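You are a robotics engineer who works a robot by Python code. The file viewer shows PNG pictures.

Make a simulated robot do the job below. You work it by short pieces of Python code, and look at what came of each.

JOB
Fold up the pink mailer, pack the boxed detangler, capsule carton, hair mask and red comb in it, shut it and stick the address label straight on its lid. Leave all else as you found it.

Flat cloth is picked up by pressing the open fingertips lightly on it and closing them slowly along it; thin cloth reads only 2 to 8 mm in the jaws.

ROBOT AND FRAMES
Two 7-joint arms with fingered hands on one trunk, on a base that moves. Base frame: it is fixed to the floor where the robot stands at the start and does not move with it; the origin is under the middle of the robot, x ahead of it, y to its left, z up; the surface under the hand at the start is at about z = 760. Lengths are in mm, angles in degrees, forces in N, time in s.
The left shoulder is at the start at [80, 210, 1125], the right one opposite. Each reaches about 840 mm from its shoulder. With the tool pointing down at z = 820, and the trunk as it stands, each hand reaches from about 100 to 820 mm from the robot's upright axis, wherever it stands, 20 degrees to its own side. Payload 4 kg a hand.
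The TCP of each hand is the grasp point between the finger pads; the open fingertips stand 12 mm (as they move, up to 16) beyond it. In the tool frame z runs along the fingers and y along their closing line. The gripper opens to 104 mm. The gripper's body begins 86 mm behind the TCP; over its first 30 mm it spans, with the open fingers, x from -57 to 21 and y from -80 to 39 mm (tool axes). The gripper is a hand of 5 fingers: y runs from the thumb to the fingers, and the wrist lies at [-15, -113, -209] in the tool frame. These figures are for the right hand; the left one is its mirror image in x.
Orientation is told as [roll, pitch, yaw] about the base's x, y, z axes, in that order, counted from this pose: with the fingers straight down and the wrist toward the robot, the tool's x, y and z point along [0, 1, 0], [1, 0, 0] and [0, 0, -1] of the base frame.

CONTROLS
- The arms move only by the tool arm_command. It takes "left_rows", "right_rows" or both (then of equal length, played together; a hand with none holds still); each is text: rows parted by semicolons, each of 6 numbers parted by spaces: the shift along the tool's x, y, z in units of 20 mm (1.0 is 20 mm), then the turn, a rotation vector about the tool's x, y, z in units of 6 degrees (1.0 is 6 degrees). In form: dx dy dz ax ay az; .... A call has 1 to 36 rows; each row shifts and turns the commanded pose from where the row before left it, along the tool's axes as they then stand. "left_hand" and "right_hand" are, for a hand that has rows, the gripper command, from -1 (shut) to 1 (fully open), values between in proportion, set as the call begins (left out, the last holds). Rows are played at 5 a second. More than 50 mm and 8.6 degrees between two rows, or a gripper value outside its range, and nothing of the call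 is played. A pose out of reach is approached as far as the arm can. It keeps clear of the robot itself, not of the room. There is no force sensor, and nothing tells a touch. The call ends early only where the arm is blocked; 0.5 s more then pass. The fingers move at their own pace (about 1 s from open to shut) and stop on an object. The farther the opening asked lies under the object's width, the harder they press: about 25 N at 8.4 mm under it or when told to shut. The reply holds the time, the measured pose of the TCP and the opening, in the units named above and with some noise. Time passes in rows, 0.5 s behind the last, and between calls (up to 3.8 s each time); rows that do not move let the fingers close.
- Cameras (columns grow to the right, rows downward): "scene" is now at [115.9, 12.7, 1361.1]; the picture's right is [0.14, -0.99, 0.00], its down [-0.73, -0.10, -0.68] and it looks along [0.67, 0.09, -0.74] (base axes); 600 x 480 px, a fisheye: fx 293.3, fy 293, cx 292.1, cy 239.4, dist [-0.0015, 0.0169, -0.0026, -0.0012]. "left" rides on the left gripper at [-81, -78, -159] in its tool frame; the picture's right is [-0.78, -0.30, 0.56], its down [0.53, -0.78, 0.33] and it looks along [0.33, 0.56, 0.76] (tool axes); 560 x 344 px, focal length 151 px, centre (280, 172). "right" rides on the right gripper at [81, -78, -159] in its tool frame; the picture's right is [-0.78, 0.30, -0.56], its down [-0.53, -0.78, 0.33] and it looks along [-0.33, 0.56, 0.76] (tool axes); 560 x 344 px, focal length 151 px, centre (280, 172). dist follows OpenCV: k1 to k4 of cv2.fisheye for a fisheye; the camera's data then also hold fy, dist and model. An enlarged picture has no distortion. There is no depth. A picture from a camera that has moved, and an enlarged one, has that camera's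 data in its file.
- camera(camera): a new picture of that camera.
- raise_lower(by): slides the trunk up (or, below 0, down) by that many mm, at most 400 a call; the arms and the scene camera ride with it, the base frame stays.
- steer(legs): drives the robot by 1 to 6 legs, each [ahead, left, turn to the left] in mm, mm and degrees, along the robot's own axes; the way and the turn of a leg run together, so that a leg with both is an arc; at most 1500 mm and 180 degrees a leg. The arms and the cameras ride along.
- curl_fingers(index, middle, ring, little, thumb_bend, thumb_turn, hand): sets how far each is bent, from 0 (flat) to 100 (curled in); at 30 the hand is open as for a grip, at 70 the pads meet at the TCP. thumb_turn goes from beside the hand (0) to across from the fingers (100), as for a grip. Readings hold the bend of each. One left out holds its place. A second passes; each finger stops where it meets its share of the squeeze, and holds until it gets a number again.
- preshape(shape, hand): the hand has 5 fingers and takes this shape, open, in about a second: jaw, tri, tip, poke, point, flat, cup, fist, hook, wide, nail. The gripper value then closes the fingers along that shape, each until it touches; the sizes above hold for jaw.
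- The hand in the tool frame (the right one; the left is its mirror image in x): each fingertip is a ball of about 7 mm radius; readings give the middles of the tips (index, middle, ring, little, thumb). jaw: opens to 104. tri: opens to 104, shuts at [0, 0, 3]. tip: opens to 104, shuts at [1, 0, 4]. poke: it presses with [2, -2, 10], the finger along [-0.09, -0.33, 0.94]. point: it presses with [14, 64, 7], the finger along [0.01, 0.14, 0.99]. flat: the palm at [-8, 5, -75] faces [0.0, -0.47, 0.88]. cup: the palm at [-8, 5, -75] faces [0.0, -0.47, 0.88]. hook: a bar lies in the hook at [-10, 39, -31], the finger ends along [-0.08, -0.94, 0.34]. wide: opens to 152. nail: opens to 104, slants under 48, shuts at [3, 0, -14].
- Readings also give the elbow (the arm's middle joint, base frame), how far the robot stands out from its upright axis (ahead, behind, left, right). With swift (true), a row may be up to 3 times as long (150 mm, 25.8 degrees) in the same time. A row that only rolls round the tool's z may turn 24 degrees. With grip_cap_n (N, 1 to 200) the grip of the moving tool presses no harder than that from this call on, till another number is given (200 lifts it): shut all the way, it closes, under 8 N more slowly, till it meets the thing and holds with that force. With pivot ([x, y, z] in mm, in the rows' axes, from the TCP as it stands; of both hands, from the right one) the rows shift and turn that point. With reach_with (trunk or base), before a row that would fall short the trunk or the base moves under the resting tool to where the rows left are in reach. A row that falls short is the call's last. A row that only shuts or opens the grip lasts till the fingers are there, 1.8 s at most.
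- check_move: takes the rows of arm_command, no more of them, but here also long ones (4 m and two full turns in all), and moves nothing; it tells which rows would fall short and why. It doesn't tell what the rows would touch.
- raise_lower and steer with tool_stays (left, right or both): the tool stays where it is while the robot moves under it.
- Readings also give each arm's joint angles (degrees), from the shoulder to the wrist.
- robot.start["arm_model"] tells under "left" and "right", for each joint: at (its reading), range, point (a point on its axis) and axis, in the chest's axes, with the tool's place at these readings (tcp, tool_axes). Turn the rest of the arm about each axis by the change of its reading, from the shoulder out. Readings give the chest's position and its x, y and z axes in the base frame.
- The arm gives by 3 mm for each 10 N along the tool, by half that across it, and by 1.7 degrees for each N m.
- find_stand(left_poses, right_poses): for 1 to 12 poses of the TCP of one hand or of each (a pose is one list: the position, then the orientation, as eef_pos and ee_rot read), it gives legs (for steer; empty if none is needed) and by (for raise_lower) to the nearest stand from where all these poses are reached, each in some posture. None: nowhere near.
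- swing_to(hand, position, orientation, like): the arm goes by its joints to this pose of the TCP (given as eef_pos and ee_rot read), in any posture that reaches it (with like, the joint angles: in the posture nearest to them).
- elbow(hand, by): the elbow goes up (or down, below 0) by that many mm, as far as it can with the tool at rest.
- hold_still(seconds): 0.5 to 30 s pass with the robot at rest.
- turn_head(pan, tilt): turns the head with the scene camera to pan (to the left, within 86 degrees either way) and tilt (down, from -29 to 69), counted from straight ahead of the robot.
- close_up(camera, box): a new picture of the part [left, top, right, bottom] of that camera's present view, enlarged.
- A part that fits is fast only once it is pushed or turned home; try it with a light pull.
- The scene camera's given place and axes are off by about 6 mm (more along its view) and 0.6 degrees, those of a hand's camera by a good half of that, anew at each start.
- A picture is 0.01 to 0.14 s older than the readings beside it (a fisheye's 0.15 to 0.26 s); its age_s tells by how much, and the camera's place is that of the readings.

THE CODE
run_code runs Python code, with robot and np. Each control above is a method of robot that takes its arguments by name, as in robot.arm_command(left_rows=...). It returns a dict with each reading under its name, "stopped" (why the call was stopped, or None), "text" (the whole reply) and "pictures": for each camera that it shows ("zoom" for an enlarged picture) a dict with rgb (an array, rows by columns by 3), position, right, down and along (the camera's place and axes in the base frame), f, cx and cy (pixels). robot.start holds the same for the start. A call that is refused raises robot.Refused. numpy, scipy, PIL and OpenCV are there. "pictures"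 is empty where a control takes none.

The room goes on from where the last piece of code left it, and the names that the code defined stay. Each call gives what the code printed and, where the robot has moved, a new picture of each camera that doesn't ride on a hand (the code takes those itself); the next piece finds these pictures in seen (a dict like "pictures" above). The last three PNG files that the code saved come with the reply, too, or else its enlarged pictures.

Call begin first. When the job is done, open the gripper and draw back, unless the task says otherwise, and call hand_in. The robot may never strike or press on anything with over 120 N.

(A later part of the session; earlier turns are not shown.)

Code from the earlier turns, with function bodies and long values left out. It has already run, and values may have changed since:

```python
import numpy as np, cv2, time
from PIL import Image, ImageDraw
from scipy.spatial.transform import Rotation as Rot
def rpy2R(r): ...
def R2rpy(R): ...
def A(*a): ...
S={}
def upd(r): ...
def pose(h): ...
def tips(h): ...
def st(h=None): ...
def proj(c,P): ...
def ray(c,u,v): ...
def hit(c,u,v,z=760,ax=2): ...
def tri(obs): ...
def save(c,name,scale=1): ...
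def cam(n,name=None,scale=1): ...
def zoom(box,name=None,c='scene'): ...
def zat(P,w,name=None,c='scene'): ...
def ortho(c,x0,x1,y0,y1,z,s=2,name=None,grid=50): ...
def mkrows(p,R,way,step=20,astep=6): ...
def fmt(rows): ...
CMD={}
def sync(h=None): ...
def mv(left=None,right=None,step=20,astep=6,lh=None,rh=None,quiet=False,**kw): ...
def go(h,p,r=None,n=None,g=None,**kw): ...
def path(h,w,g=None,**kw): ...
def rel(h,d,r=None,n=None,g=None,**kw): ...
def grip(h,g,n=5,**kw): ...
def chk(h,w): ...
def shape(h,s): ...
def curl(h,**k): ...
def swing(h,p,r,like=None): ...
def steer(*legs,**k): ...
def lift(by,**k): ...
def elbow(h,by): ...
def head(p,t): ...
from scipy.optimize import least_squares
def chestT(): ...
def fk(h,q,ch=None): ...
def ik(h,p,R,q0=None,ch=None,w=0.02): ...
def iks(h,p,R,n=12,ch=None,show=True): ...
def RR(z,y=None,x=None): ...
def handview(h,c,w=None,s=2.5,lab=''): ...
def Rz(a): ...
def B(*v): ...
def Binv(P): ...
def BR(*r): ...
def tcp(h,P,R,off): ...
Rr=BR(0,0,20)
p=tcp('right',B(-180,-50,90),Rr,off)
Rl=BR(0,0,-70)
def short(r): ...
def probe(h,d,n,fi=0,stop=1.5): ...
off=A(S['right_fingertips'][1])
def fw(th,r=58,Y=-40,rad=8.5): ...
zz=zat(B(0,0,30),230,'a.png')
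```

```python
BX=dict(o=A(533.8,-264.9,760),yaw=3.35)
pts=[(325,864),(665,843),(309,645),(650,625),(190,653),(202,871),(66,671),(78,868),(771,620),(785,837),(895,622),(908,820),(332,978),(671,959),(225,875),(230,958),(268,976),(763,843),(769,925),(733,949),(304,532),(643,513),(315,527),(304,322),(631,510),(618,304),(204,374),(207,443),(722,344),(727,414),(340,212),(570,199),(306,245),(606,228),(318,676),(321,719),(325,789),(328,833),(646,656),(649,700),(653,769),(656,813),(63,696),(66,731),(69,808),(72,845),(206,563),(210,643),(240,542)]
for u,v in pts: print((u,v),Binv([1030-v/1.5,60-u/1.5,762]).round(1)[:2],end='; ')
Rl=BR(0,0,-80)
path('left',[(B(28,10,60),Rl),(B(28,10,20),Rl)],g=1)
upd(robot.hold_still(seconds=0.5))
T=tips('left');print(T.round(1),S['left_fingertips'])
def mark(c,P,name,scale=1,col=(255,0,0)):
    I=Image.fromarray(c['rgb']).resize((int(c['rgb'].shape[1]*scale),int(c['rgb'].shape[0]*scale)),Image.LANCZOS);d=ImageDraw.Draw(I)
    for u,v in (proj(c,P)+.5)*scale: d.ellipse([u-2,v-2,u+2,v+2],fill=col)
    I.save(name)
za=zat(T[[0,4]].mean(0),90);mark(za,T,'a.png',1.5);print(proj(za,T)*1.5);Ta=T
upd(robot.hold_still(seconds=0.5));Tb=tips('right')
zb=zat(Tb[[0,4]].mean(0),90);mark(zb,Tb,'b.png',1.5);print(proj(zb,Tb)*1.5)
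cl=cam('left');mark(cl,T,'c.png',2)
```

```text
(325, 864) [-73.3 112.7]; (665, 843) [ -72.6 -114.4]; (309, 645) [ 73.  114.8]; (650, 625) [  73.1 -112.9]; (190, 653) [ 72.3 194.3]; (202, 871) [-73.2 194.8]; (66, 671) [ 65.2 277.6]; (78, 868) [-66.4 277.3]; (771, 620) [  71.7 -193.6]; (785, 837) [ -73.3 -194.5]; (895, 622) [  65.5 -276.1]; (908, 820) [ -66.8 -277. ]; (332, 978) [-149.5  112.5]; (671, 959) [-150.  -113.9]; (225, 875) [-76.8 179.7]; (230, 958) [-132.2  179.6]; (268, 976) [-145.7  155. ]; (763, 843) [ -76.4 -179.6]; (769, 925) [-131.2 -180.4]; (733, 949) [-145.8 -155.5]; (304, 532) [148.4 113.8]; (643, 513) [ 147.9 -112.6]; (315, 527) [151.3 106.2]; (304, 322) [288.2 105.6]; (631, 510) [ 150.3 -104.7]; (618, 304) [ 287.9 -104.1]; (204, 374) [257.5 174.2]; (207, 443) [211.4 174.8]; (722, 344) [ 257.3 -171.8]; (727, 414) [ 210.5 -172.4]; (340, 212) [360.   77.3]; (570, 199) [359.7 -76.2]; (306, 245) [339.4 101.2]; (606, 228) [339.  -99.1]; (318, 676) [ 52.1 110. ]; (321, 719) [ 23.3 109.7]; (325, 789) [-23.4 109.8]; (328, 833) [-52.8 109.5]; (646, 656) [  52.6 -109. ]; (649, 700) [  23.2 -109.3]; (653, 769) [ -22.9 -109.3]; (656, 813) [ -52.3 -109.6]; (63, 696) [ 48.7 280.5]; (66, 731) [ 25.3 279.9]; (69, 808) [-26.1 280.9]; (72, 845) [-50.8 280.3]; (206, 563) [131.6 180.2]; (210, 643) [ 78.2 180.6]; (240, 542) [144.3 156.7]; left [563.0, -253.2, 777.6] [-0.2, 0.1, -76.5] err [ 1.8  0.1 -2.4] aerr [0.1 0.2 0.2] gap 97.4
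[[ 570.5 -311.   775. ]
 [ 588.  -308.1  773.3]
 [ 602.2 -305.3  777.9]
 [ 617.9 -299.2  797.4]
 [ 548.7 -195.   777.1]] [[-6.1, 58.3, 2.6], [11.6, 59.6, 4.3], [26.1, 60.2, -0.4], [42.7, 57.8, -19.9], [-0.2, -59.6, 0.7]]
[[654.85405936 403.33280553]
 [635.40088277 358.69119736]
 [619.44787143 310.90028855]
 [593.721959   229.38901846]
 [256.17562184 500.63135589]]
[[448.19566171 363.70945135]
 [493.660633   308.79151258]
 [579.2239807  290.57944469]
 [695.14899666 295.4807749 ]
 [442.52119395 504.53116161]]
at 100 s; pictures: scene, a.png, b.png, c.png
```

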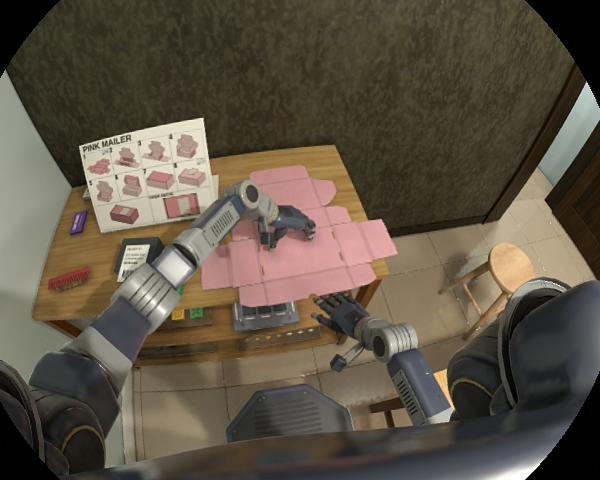

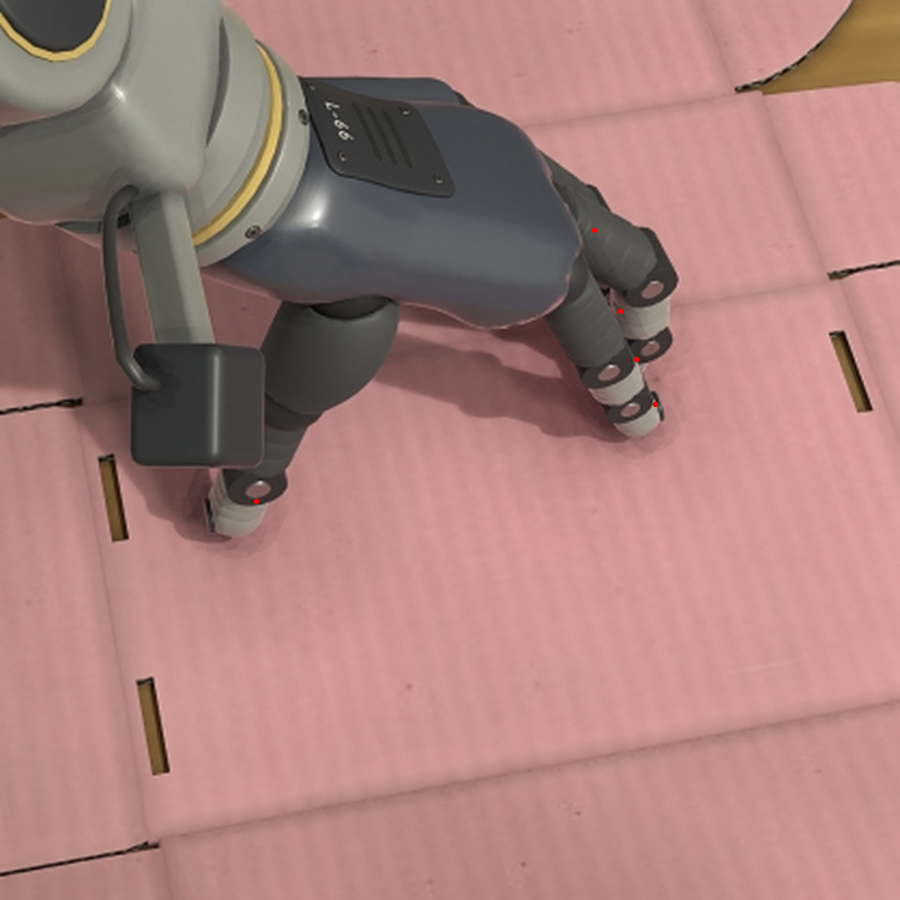

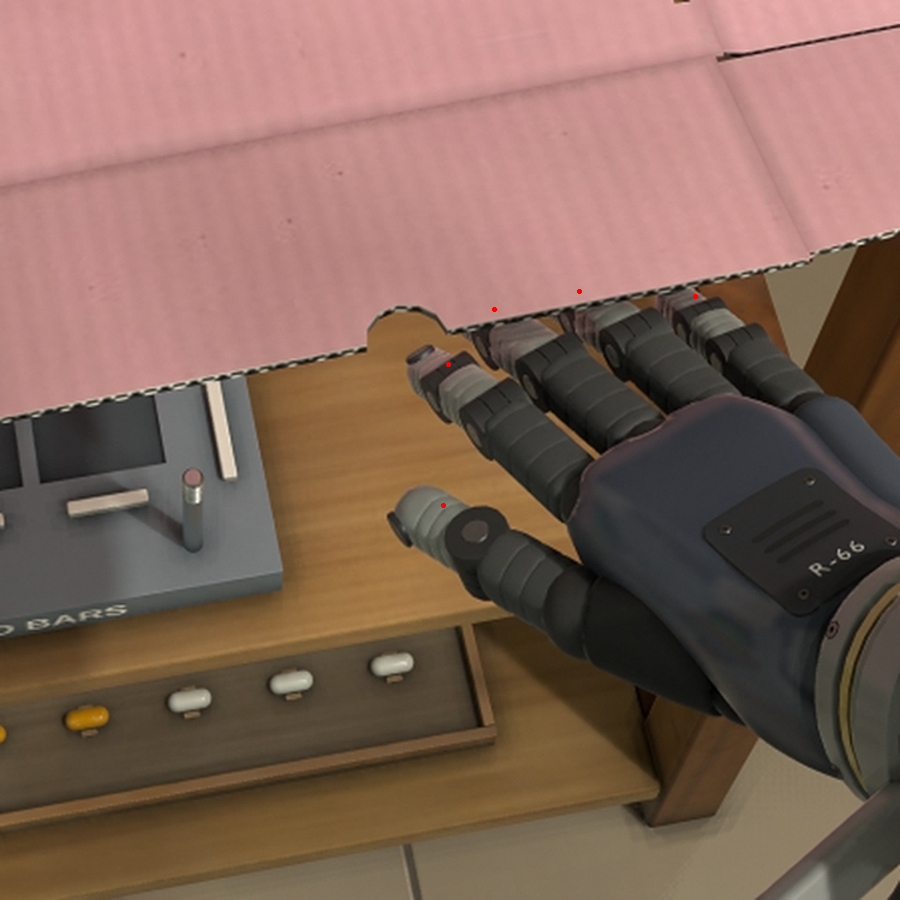

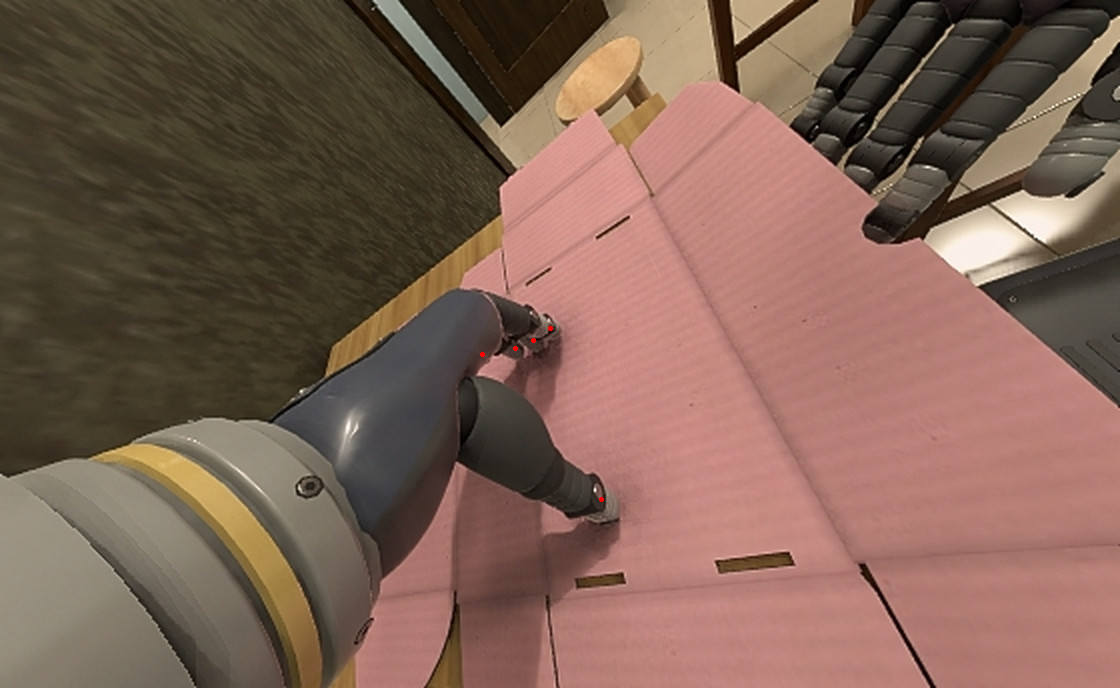

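```python
lib4=r'''
def fix(c):
    c=dict(c);M=np.c_[c['right'],c['down'],c['along']]
    c['position']=c['position']+M@A(SCF[:3])
    M=M@Rot.from_rotvec(np.radians(SCF[3:])).as_matrix()
    c['right'],c['down'],c['along']=M.T;return c
SCF=[3,0,0,0.18,0.16,0]
def cam(n,name=None,scale=1):
    r=robot.camera(camera=n);c=r['pictures'][n]
    if n=='scene': c=fix(c)
    if name: save(c,name,scale)
    return c
def zoom(box,name=None,c='scene'):
    r=robot.close_up(camera=c, box=[int(b) for b in box]); z=r['pictures']['zoom']
    if c=='scene': z=fix(z)
    if name: save(z,name)
    return z
# panels: name:(parent, hinge point, hinge axis, outline in flat coords)
def mir(P,sx,sy): return [(x*sx,y*sy) for x,y in P]
PAN={'base':(None,None,None,[(-73,-116.5),(73,-116.5),(73,116.5),(-73,116.5)]),
 'F':('base',(-73,0),(0,1),[(-73,-113.5),(-150,-113.5),(-150,-11),(-139,0),(-150,11),(-150,113.5),(-73,113.5)]),
 'K':('base',(73,0),(0,-1),[(73,-113.5),(149,-113.5),(149,113.5),(73,113.5)]),
 'lid':('K',(149,0),(0,-1),[(149,-105),(288,-105),(288,105),(149,105)]),
 'T':('lid',(288,0),(0,-1),[(288,-100),(340,-100),(354,-94),(360,-78),(360,78),(354,94),(340,100),(288,100)])}
for s,n in((1,'L'),(-1,'R')):
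    PAN['eF'+n]=('F',(0,113.5*s),(s,0),mir([(-76.5,113.5),(-76.5,180),(-132,180),(-146,155),(-146,113.5)],1,s))
    PAN['eK'+n]=('K',(0,113.5*s),(s,0),mir([(76.5,113.5),(76.5,180),(131.5,180),(145,156),(145,113.5)],1,s))
    PAN['o'+n]=('base',(0,116.5*s),(s,0),mir([(-73,116.5),(-73,194.5),(73,194.5),(73,116.5)],1,s))
    PAN['t'+n]=('o'+n,(0,194.5*s),(s,0),mir([(-70,194.5),(-70,202),(70,202),(70,194.5)],1,s))
    PAN['i'+n]=('t'+n,(0,202*s),(s,0),mir([(-70,202),(-66,277),(-50,277),(-50,280.5),(-25,280.5),(-25,277),(25,277),(25,280.5),(50,280.5),(50,277),(66,277),(70,202)],1,s))
    PAN['w'+n]=('lid',(0,105*s),(s,0),mir([(151,105),(156,125),(168,143),(187,160),(211,173),(257,173),(283,105)],1,s))
ANG={k:0. for k in PAN}
def panT(k,ang):
    par,hp,ax,_=PAN[k]
    if par is None: return np.eye(3),np.zeros(3)
    R,t=panT(par,ang);h=A(hp[0],hp[1],0);Q=Rot.from_rotvec(A(ax[0],ax[1],0)*np.radians(ang[k])).as_matrix()
    return R@Q,R@(h-Q@h)+t
def PW(k,pts,ang=None,bx=None):
    ang={**ANG,**(ang or {})};bx=bx or BX
    R,t=panT(k,ang);P=np.atleast_2d(A(pts))
    if P.shape[1]==2: P=np.c_[P,np.zeros(len(P))]
    return (P@R.T+t+A(0,0,1.5))@Rz(bx['yaw']).T+bx['o']
def over(c,name,scale=1,ang=None,pts=None,lines=True):
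    I=Image.fromarray(c['rgb']).resize((int(c['rgb'].shape[1]*scale),int(c['rgb'].shape[0]*scale)),Image.LANCZOS);d=ImageDraw.Draw(I,'RGBA')
    def ln(P,col):
        for a,b in zip(P,np.roll(P,-1,0)):
            Q=np.linspace(a,b,6)
            if ((Q-c['position'])@c['along']).min()<15: continue
            d.line([tuple(x) for x in (proj(c,Q)+.5)*scale],fill=col)
    if lines:
        for k in PAN: ln(PW(k,PAN[k][3],ang),(0,255,255,170))
        for sx in(1,-1):
            for sy in(1,-1): ln(PW('base',mir([(23,107.2),(52.5,107.2),(52.5,111.8),(23,111.8)],sx,sy)),(255,255,0,170))
    if pts is not None:
        for u,v in (proj(c,pts)+.5)*scale: d.ellipse([u-2,v-2,u+2,v+2],fill=(255,0,0))
    I.save(name)
def fit(obs,free,scale=1):
    # obs: (cam,panel,(fx,fy),(u,v)) ; free: names among x,y,yaw, panels
    def get(): return [BX['o'][0] if f=='x' else BX['o'][1] if f=='y' else BX['yaw'] if f=='yaw' else ANG[f] for f in free]
    def put(v):
        for f,x in zip(free,v):
            if f=='x':BX['o'][0]=x
            elif f=='y':BX['o'][1]=x
            elif f=='yaw':BX['yaw']=x
            else:ANG[f]=x
    def res(v):
        put(v);o=[]
        for ob in obs:
            c,k,p,uv=ob[:4];sc=ob[4] if len(ob)>4 else scale
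            P=PW(k,[p])[0];o+=list(np.cross(P-c['position'],ray(c,uv[0]/sc-.5,uv[1]/sc-.5)))
        return o
    s=least_squares(res,get());put(s.x)
    print(dict(zip(free,s.x.round(1).tolist())),'res',np.linalg.norm(s.fun.reshape(-1,3),axis=1).round(1))
'''
open('lib4.py','w').write(lib4); exec(lib4)
za=fix(za);zb=fix(zb)
fit([(za,'base',(52.5,109.5),(106,456)),(za,'base',(23,109.5),(121,541)),(za,'base',(-23,109.5),(145,679)),(za,'base',(-52.5,109.5),(161,773)),(za,'base',(52.5,-109.5),(837,332)),(za,'base',(23,-109.5),(865,411)),(zb,'F',(-139,0),(402,307)),(zb,'F',(-150,-113.5),(812,260))],['x','y','yaw','F'],1.5)
z=zat(B(0,0,30),230);over(z,'a.png',1.6,pts=np.r_[tips('left'),tips('right')]);over(cl,'b.png',2);over(cam('right'),'c.png',2,pts=tips('left'))
```

```text
{'x': 539.9, 'y': -272.7, 'yaw': 5.4, 'F': 13.5} res [0.4 0.3 0.4 0.5 0.4 0.2 1.1 0.3]
at 103 s; pictures: a.png, b.png, c.png
```

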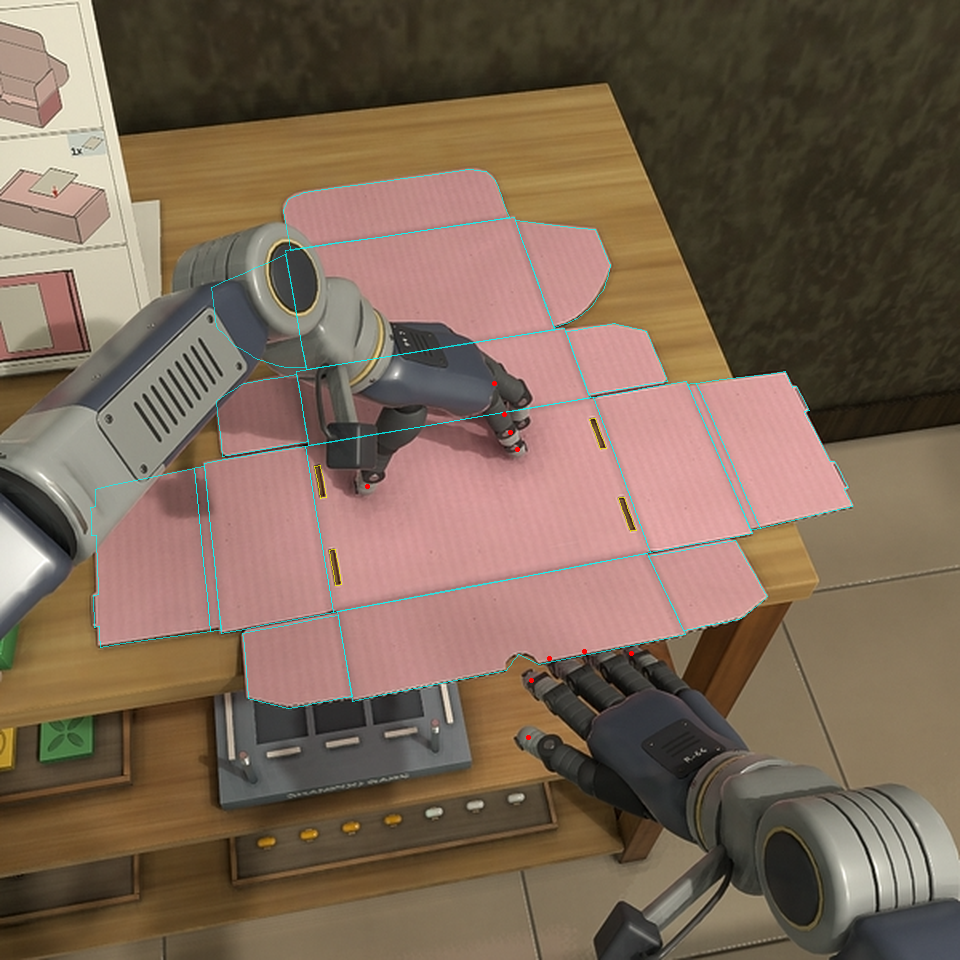

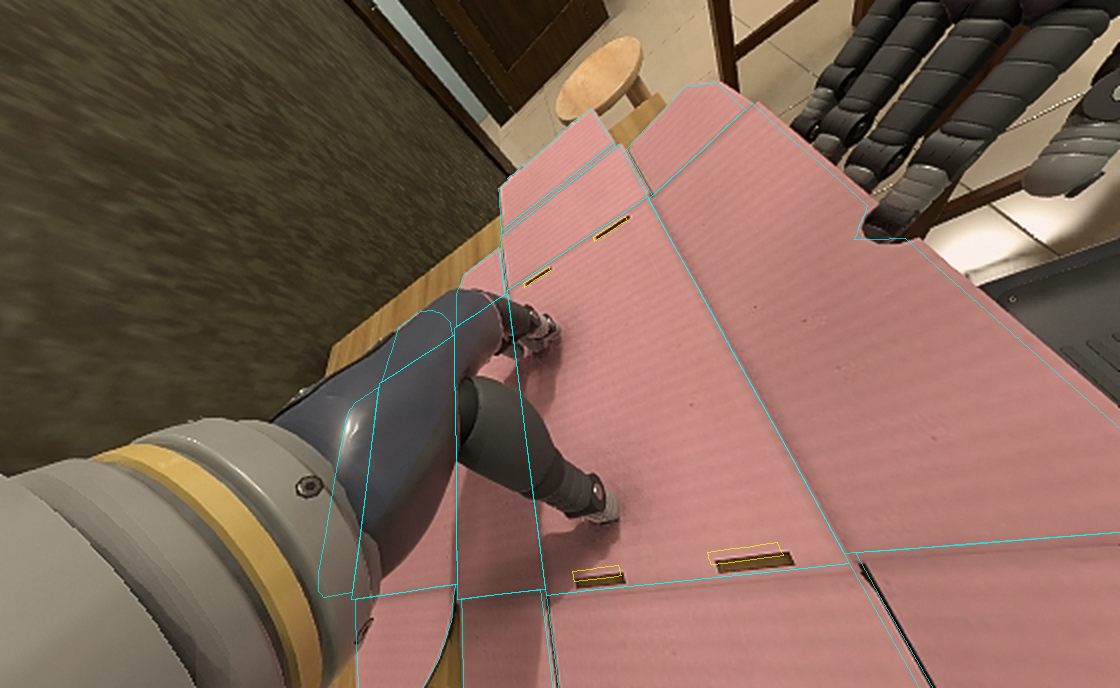

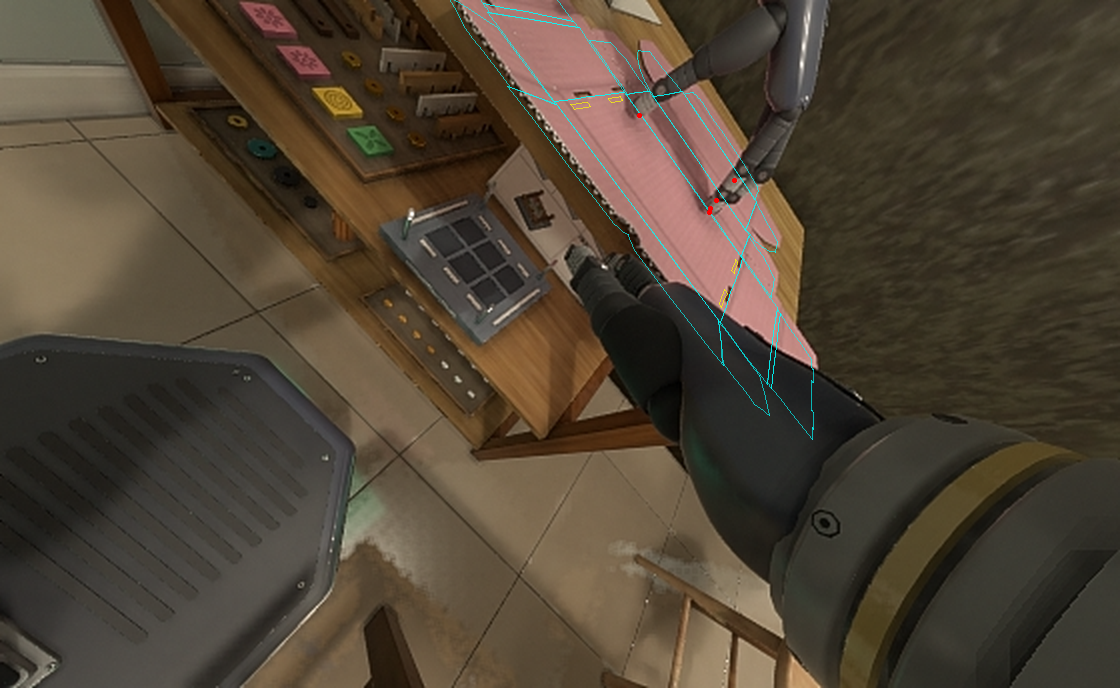

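```python
Rl=BR(0,-1.5,-85)
path('left',[(B(22,5,18),Rl),(B(22,5,9),Rl,3)])
print(tips('left').round(1),S['left_bend'])
Rr=BR(0,0,12)
def fw(th,r=56,Y=-25,rad=8.5):
    a=np.radians(th)-np.arcsin(rad/r)
    return tcp('right',B(-73-r*np.cos(a),Y,2+r*np.sin(a)),Rr,off)
path('right',[(fw(-10),Rr)]+[(fw(t),Rr,1) for t in range(-5,116,6)])
ANG['F']=115
z=zat(B(0,0,30),230);over(z,'a.png',1.6,pts=np.r_[tips('left'),tips('right')])
path('right',[(fw(t),Rr,1) for t in range(105,40,-8)])
z=zat(B(0,0,30),230);ANG['F']=80;over(z,'b.png',1.6);cl=cam('left');over(cl,'c.png',2)
```

```text
left [561.4, -266.0, 771.1] [0.5, -1.8, -79.6] err [ 0.1 -0.4  2.1] aerr [-0.2 -0.5 -0. ] gap 97.4
[[ 566.  -324.5  770.3]
 [ 582.6 -320.8  768.9]
 [ 597.9 -320.5  773.6]
 [ 613.5 -314.5  793.2]
 [ 550.5 -207.5  768.5]] [30.0, 31.0, 30.0, 31.0, 34.0, 97.0]
right [380.2, -325.3, 797.1] [-0.2, -0.3, 17.4] err [-1.  -0.2  0.9] aerr [-0.1 -0.3 -0. ] gap 95.9
right [319.2, -331.0, 773.2] [-0.1, 0.1, 17.4] err [0.7 0.1 0.9] aerr [-0.1  0.1 -0. ] gap 95.9
at 116 s; pictures: scene, a.png, b.png, c.png
```

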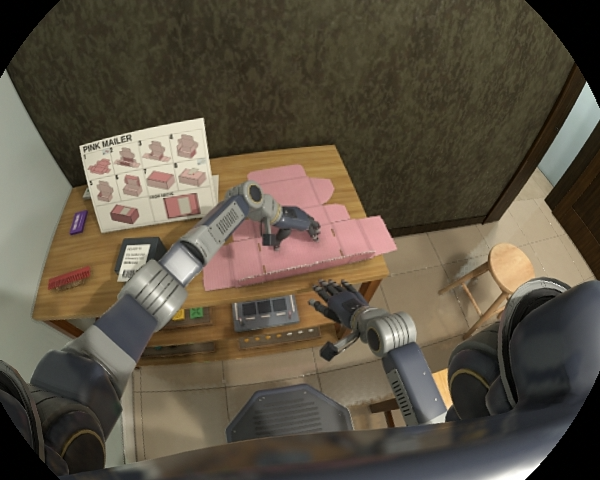

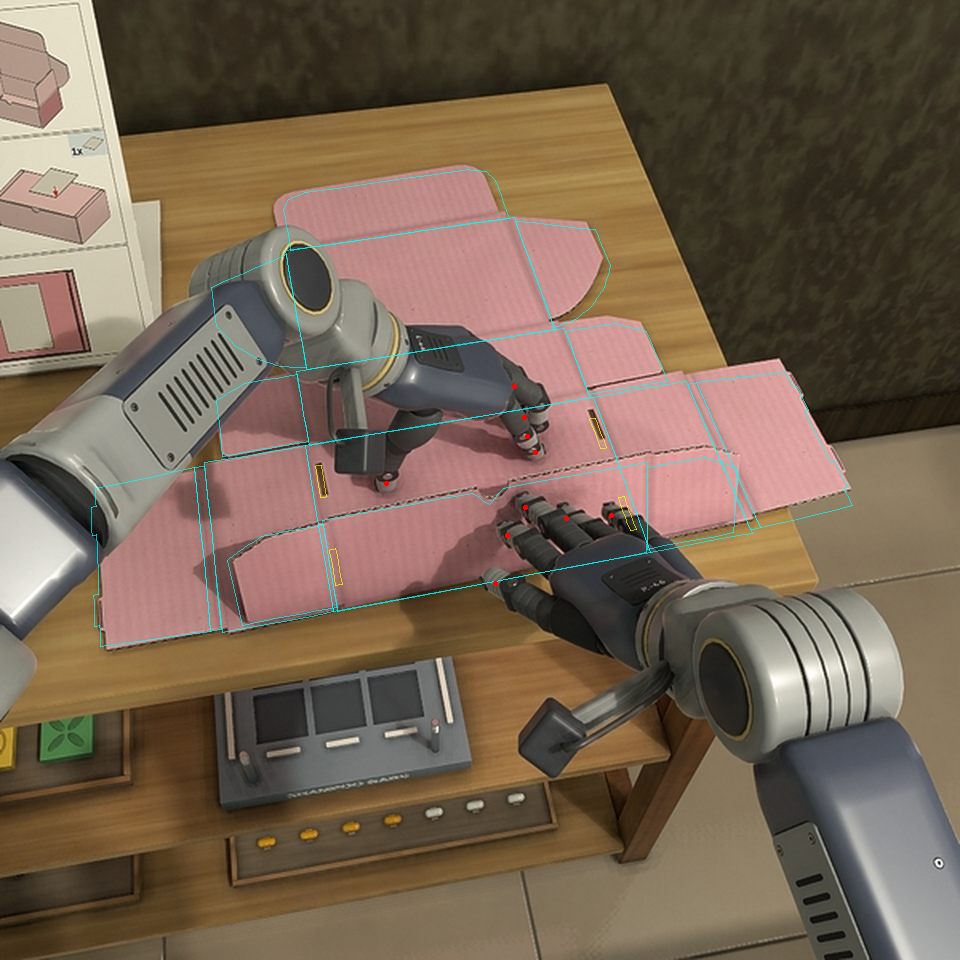

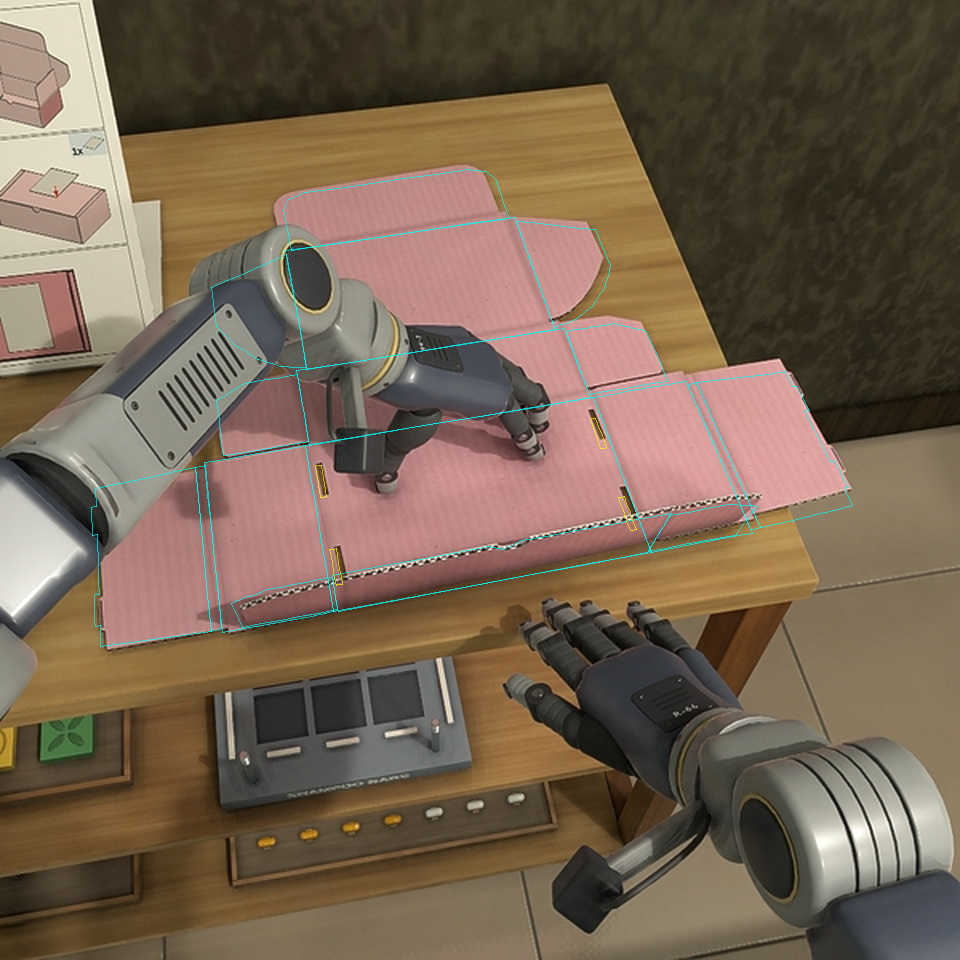

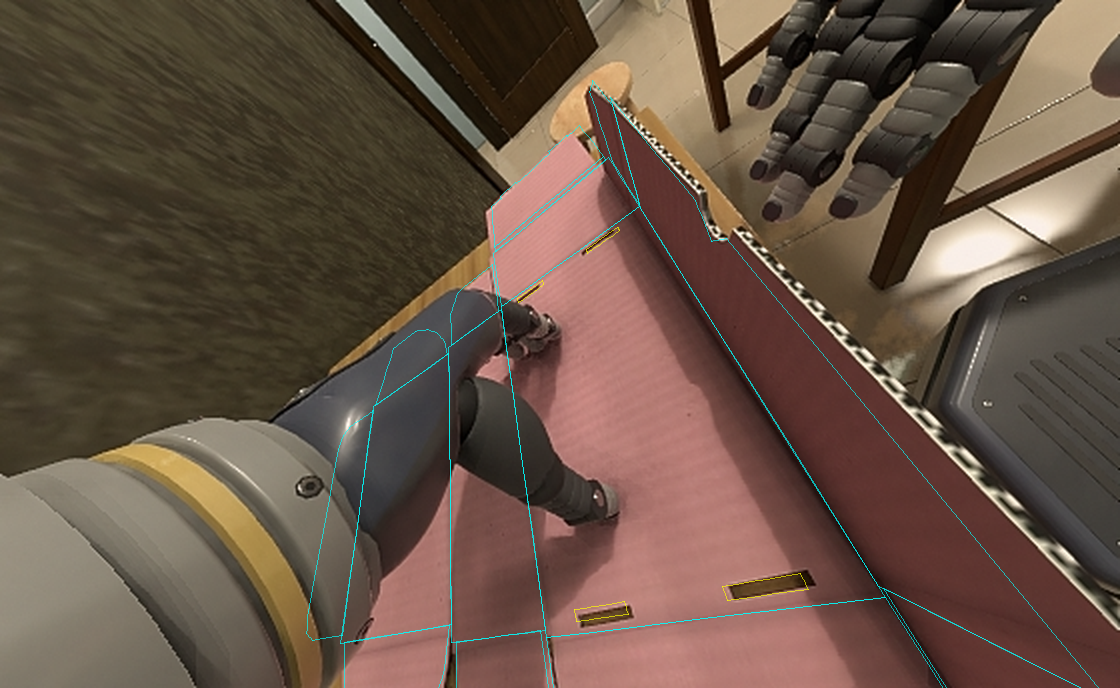

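```python
fit([(z,'base',(52.5,109.5),(319,463)),(z,'base',(23,109.5),(325,497)),(z,'base',(52.5,-109.5),(592,410)),(z,'base',(23,-109.5),(602,441)),(z,'iR',(66,-277),(780,359)),(z,'iR',(-66,-277),(850,490)),(z,'iL',(-66,277),(108,647)),(z,'eFL',(-132,180),(241,607)),(z,'eFR',(-132,-180),(761,496))],['x','y','yaw','F'],1.6)
rel('left',[0,0,-2.5],n=2);print(tips('left').round(1),S['left_bend'])
Rr=BR(0,0,12)
path('right',[(fw(60),Rr)]+[(fw(t),Rr,1) for t in range(66,127,6)])
z=zat(B(0,0,30),200);ANG['F']=126;over(z,'a.png',1.6,pts=np.r_[tips('left'),tips('right')])
path('right',[(fw(t),Rr,1) for t in range(118,50,-8)])
z=zat(B(0,0,30),200);ANG['F']=89;over(z,'b.png',1.6)
```

```text
{'x': 545.2, 'y': -274.7, 'yaw': 7.1, 'F': 76.8} res [0.4 1.8 0.8 1.3 0.7 0.6 1.3 0.6 0.6]
left [563.7, -266.4, 772.4] [0.5, -1.6, -79.5] err [ 2.4 -0.8  5.9] aerr [-0.  -0.5  0.1] gap 93.4
[[ 568.4 -324.9  771.4]
 [ 585.5 -323.6  770.1]
 [ 600.3 -320.8  774.7]
 [ 615.9 -314.9  794.3]
 [ 551.8 -209.4  770.2]] [30.0, 30.0, 30.0, 31.0, 38.0, 97.0]
right [397.7, -331.1, 792.7] [0.0, -0.1, 19.1] err [-0.3 -0.5  0.5] aerr [ 0.  -0.1 -0. ] gap 95.9
right [333.5, -339.5, 784.3] [-0.1, 0.1, 18.9] err [ 0.  -0.9  2.1] aerr [-0.1  0.1 -0.2] gap 95.9
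at 126 s; pictures: scene, a.png, b.png
```

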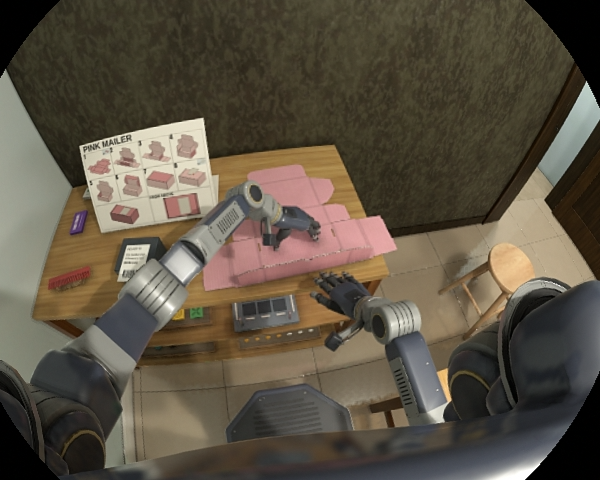

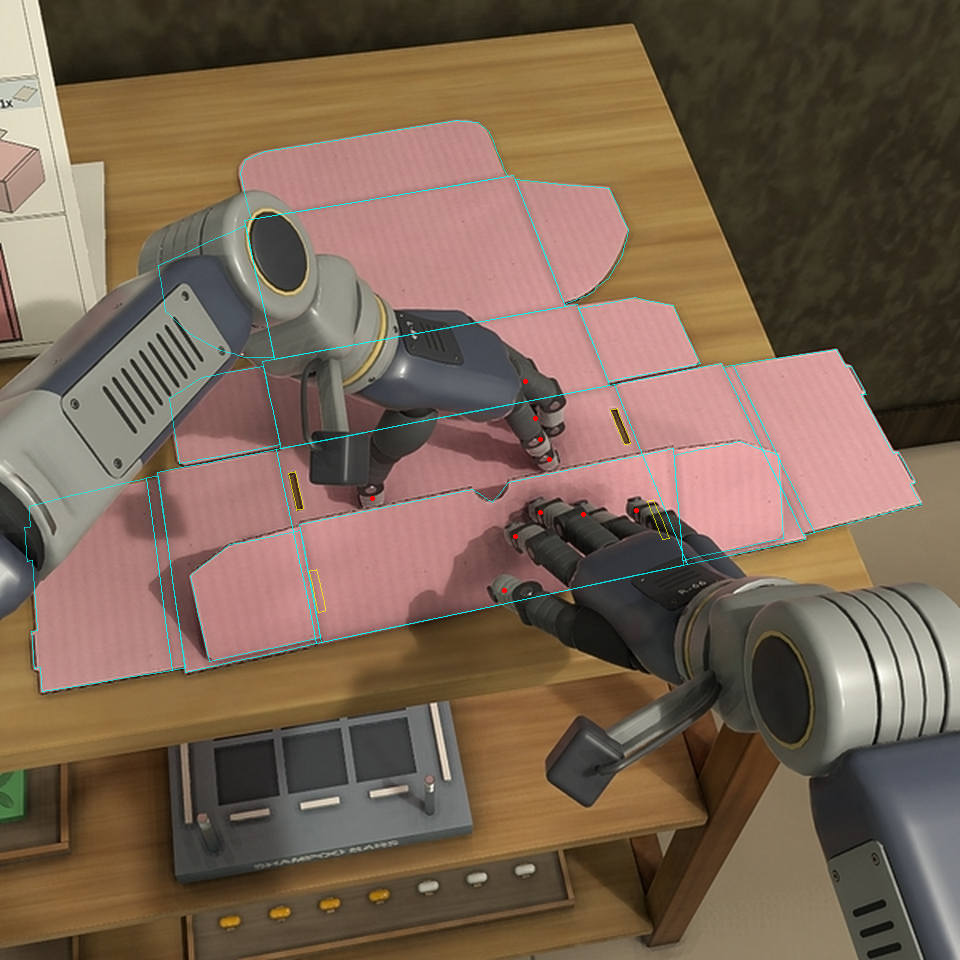

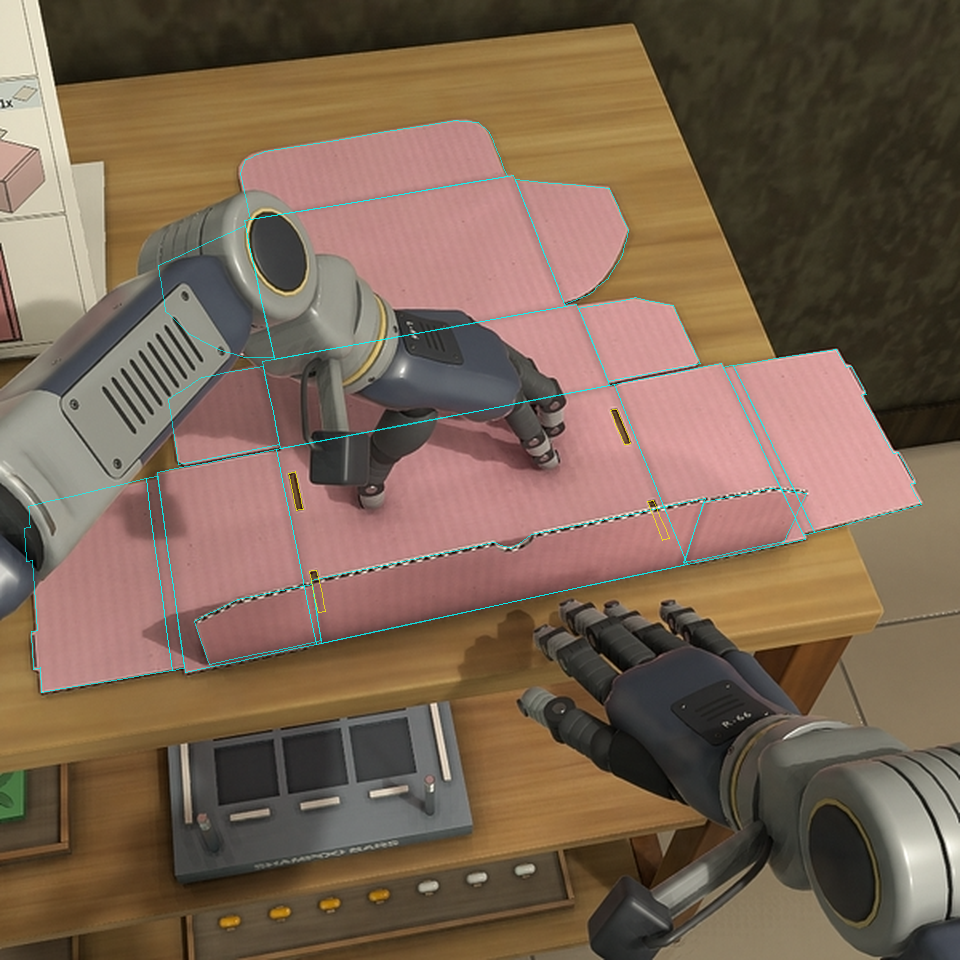

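```python
rel('right',[-20,-40,80])
rel('left',[0,0,2.5],n=2)
p0,R0l=CMD['left']
rel('left',[15,-35,0],n=8)
BX['o']=BX['o']+A(15,-35,0)
z=zat(B(0,0,30),240);over(z,'a.png',1.6,pts=np.r_[tips('left')])
```

```text
right [314.0, -378.0, 862.1] [-0.1, 0.0, 18.9] err [ 0.5  0.6 -0.1] aerr [-0.1 -0.  -0.2] gap 95.9
left [562.1, -267.2, 772.3] [0.4, -1.5, -79.4] err [ 0.8 -1.6  3.3] aerr [ 0.1 -0.4  0.2] gap 93.1
left [577.8, -300.2, 772.3] [0.2, -1.8, -79.4] err [1.5 0.4 3.3] aerr [-0.3 -0.3  0.2] gap 94.0
at 133 s; pictures: scene, a.png
```

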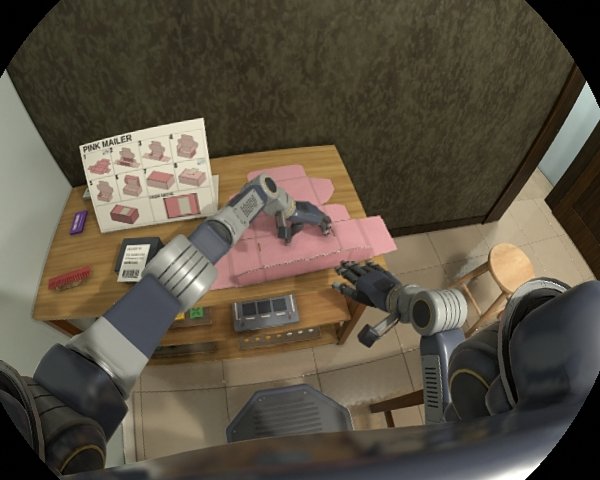

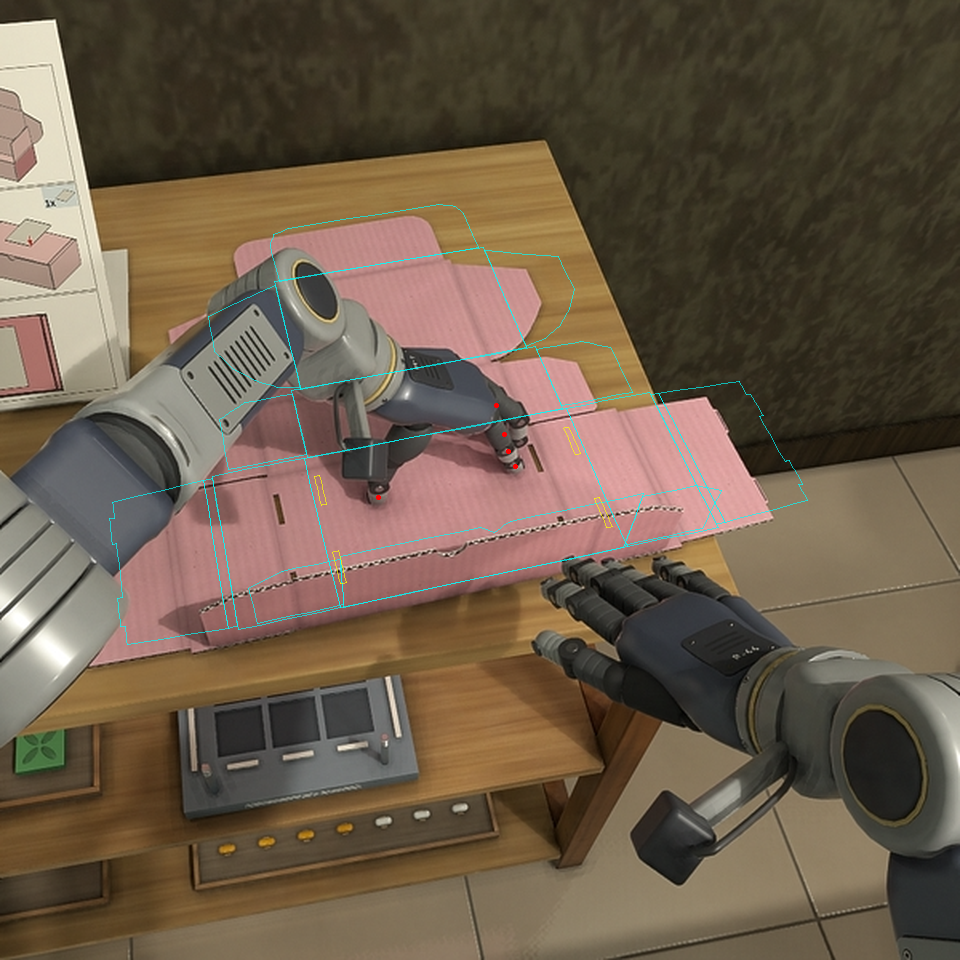

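```python
BX['o']=BX['o']-A(15,-35,0)
rel('right',[-10,-90,60])
rel('left',[0,0,120],step=25)
Rl=BR(0,0,0)
path('left',[(B(-74,10,125),Rl)],g=-0.2,step=25)
path('left',[(B(-74,10,50),Rl)])
z=zat(B(0,0,30),240);over(z,'a.png',1.6,pts=np.r_[tips('left')]);over(cam('left'),'b.png',2)
```

```text
right [304.8, -466.9, 922.2] [0.0, 0.1, 18.9] err [1.3 1.7 0. ] aerr [-0.   0.1 -0.2] gap 95.9
left [576.2, -298.1, 887.8] [0.3, -1.4, -79.5] err [-0.1  2.5 -1.2] aerr [ 0.2 -0.3  0.1] gap 98.5
left [470.1, -270.5, 883.0] [0.4, -0.2, 7.2] err [-0.4  3.5 -2. ] aerr [ 0.4 -0.1  0.1] gap 41.7
left [471.7, -270.7, 806.3] [0.5, -0.1, 7.1] err [ 1.2  3.3 -3.7] aerr [ 0.5 -0.  -0. ] gap 41.7
at 143 s; pictures: scene, a.png, b.png
```

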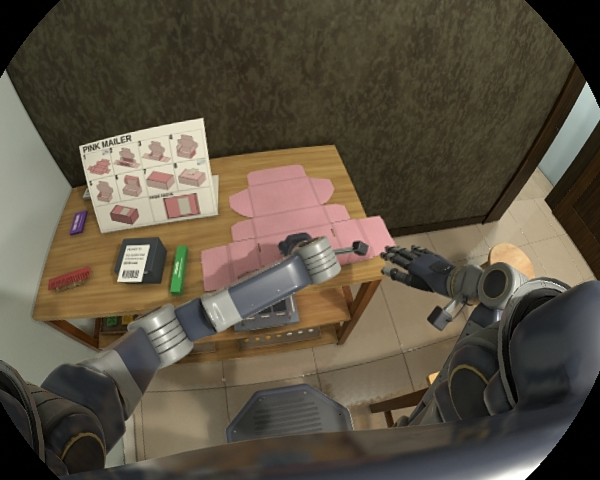

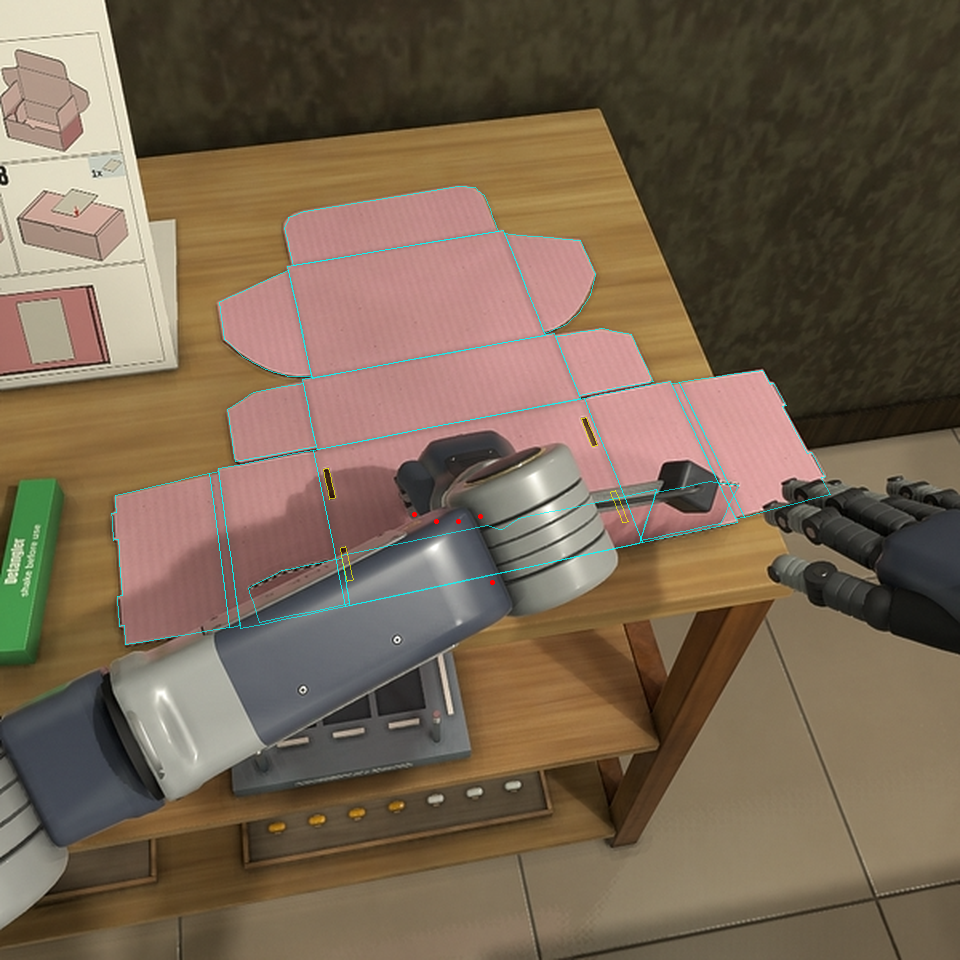

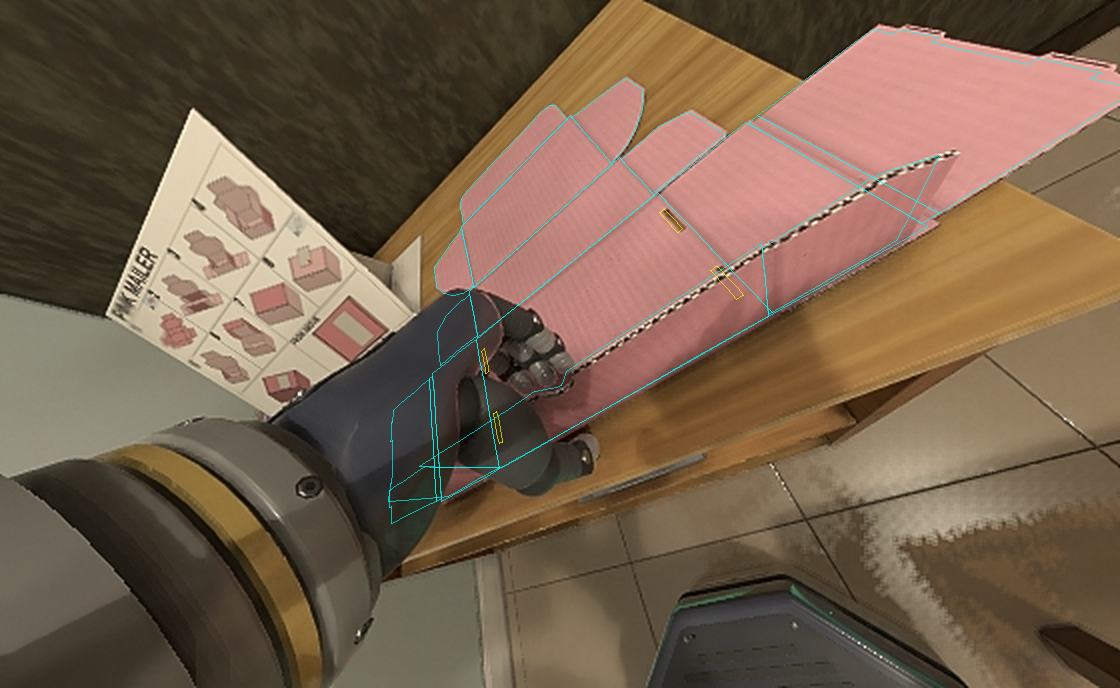

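```python
def avg(h,n=3):
    ps=[];Rs=[]
    for i in range(n):
        upd(robot.hold_still(seconds=0.5));p,R=pose(h);ps.append(p);Rs.append(R)
    return np.mean(ps,0),Rot.from_matrix(Rs).mean().as_matrix()
def fine(h,n=3):
    tp,tR=CMD[h];CMD[h]=avg(h,n);go(h,tp,tR,n=2)
def carry(h,o,yaw,dz=0,n=None,step=6,astep=2,**kw):
    # move the held box to centre o and yaw
    p,R=CMD[h];pb=Binv(p);Rb=Rz(BX['yaw']).T@R;o0=BX['o'].copy();y0=BX['yaw'];o=A(o[0],o[1],760)
    n=n or int(max(np.linalg.norm(o-o0)/step,abs(yaw-y0)/astep,1))
    w=[]
    for i in range(1,n+1):
        oi=o0+(o-o0)*i/n;yi=y0+(yaw-y0)*i/n;w.append((oi+Rz(yi)@pb+A(0,0,dz*i/n),Rz(yi)@Rb,1))
    ok=path(h,w,**kw);BX['o']=o;BX['yaw']=yaw;return ok
fine('left')
grip('left',-1,n=6,grip_cap_n=20);print(S['left_fingertips'])
rel('left',[0,0,2])
carry('left',(565,-310),5)
z=zat(B(0,0,30),260);over(z,'a.png',1.6,pts=np.r_[tips('left')]);over(cam('left'),'b.png',2)
```

```text
left [470.4, -275.1, 811.0] [0.1, 0.0, 7.1] err [-0.1 -1.1  1. ] aerr [ 0.1  0.  -0. ] gap 41.7
left [470.6, -275.2, 811.0] [0.1, 0.0, 7.0] err [ 0.1 -1.2  1. ] aerr [ 0.1  0.  -0.1] gap 0.1
[[-4.5, 2.1, 4.0], [10.8, 3.3, 3.9], [26.5, 2.0, 0.1], [42.7, 1.4, -12.3], [-0.5, -9.7, 1.9]]
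left [470.2, -274.6, 813.3] [0.1, 0.0, 7.0] err [-0.3 -0.6  1.3] aerr [ 0.1  0.  -0.1] gap 0.1
left [491.4, -308.4, 815.0] [0.1, 0.4, 5.1] err [ 1.  -1.9  3. ] aerr [0.1 0.4 0.1] gap 0.1
at 151 s; pictures: scene, a.png, b.png
```

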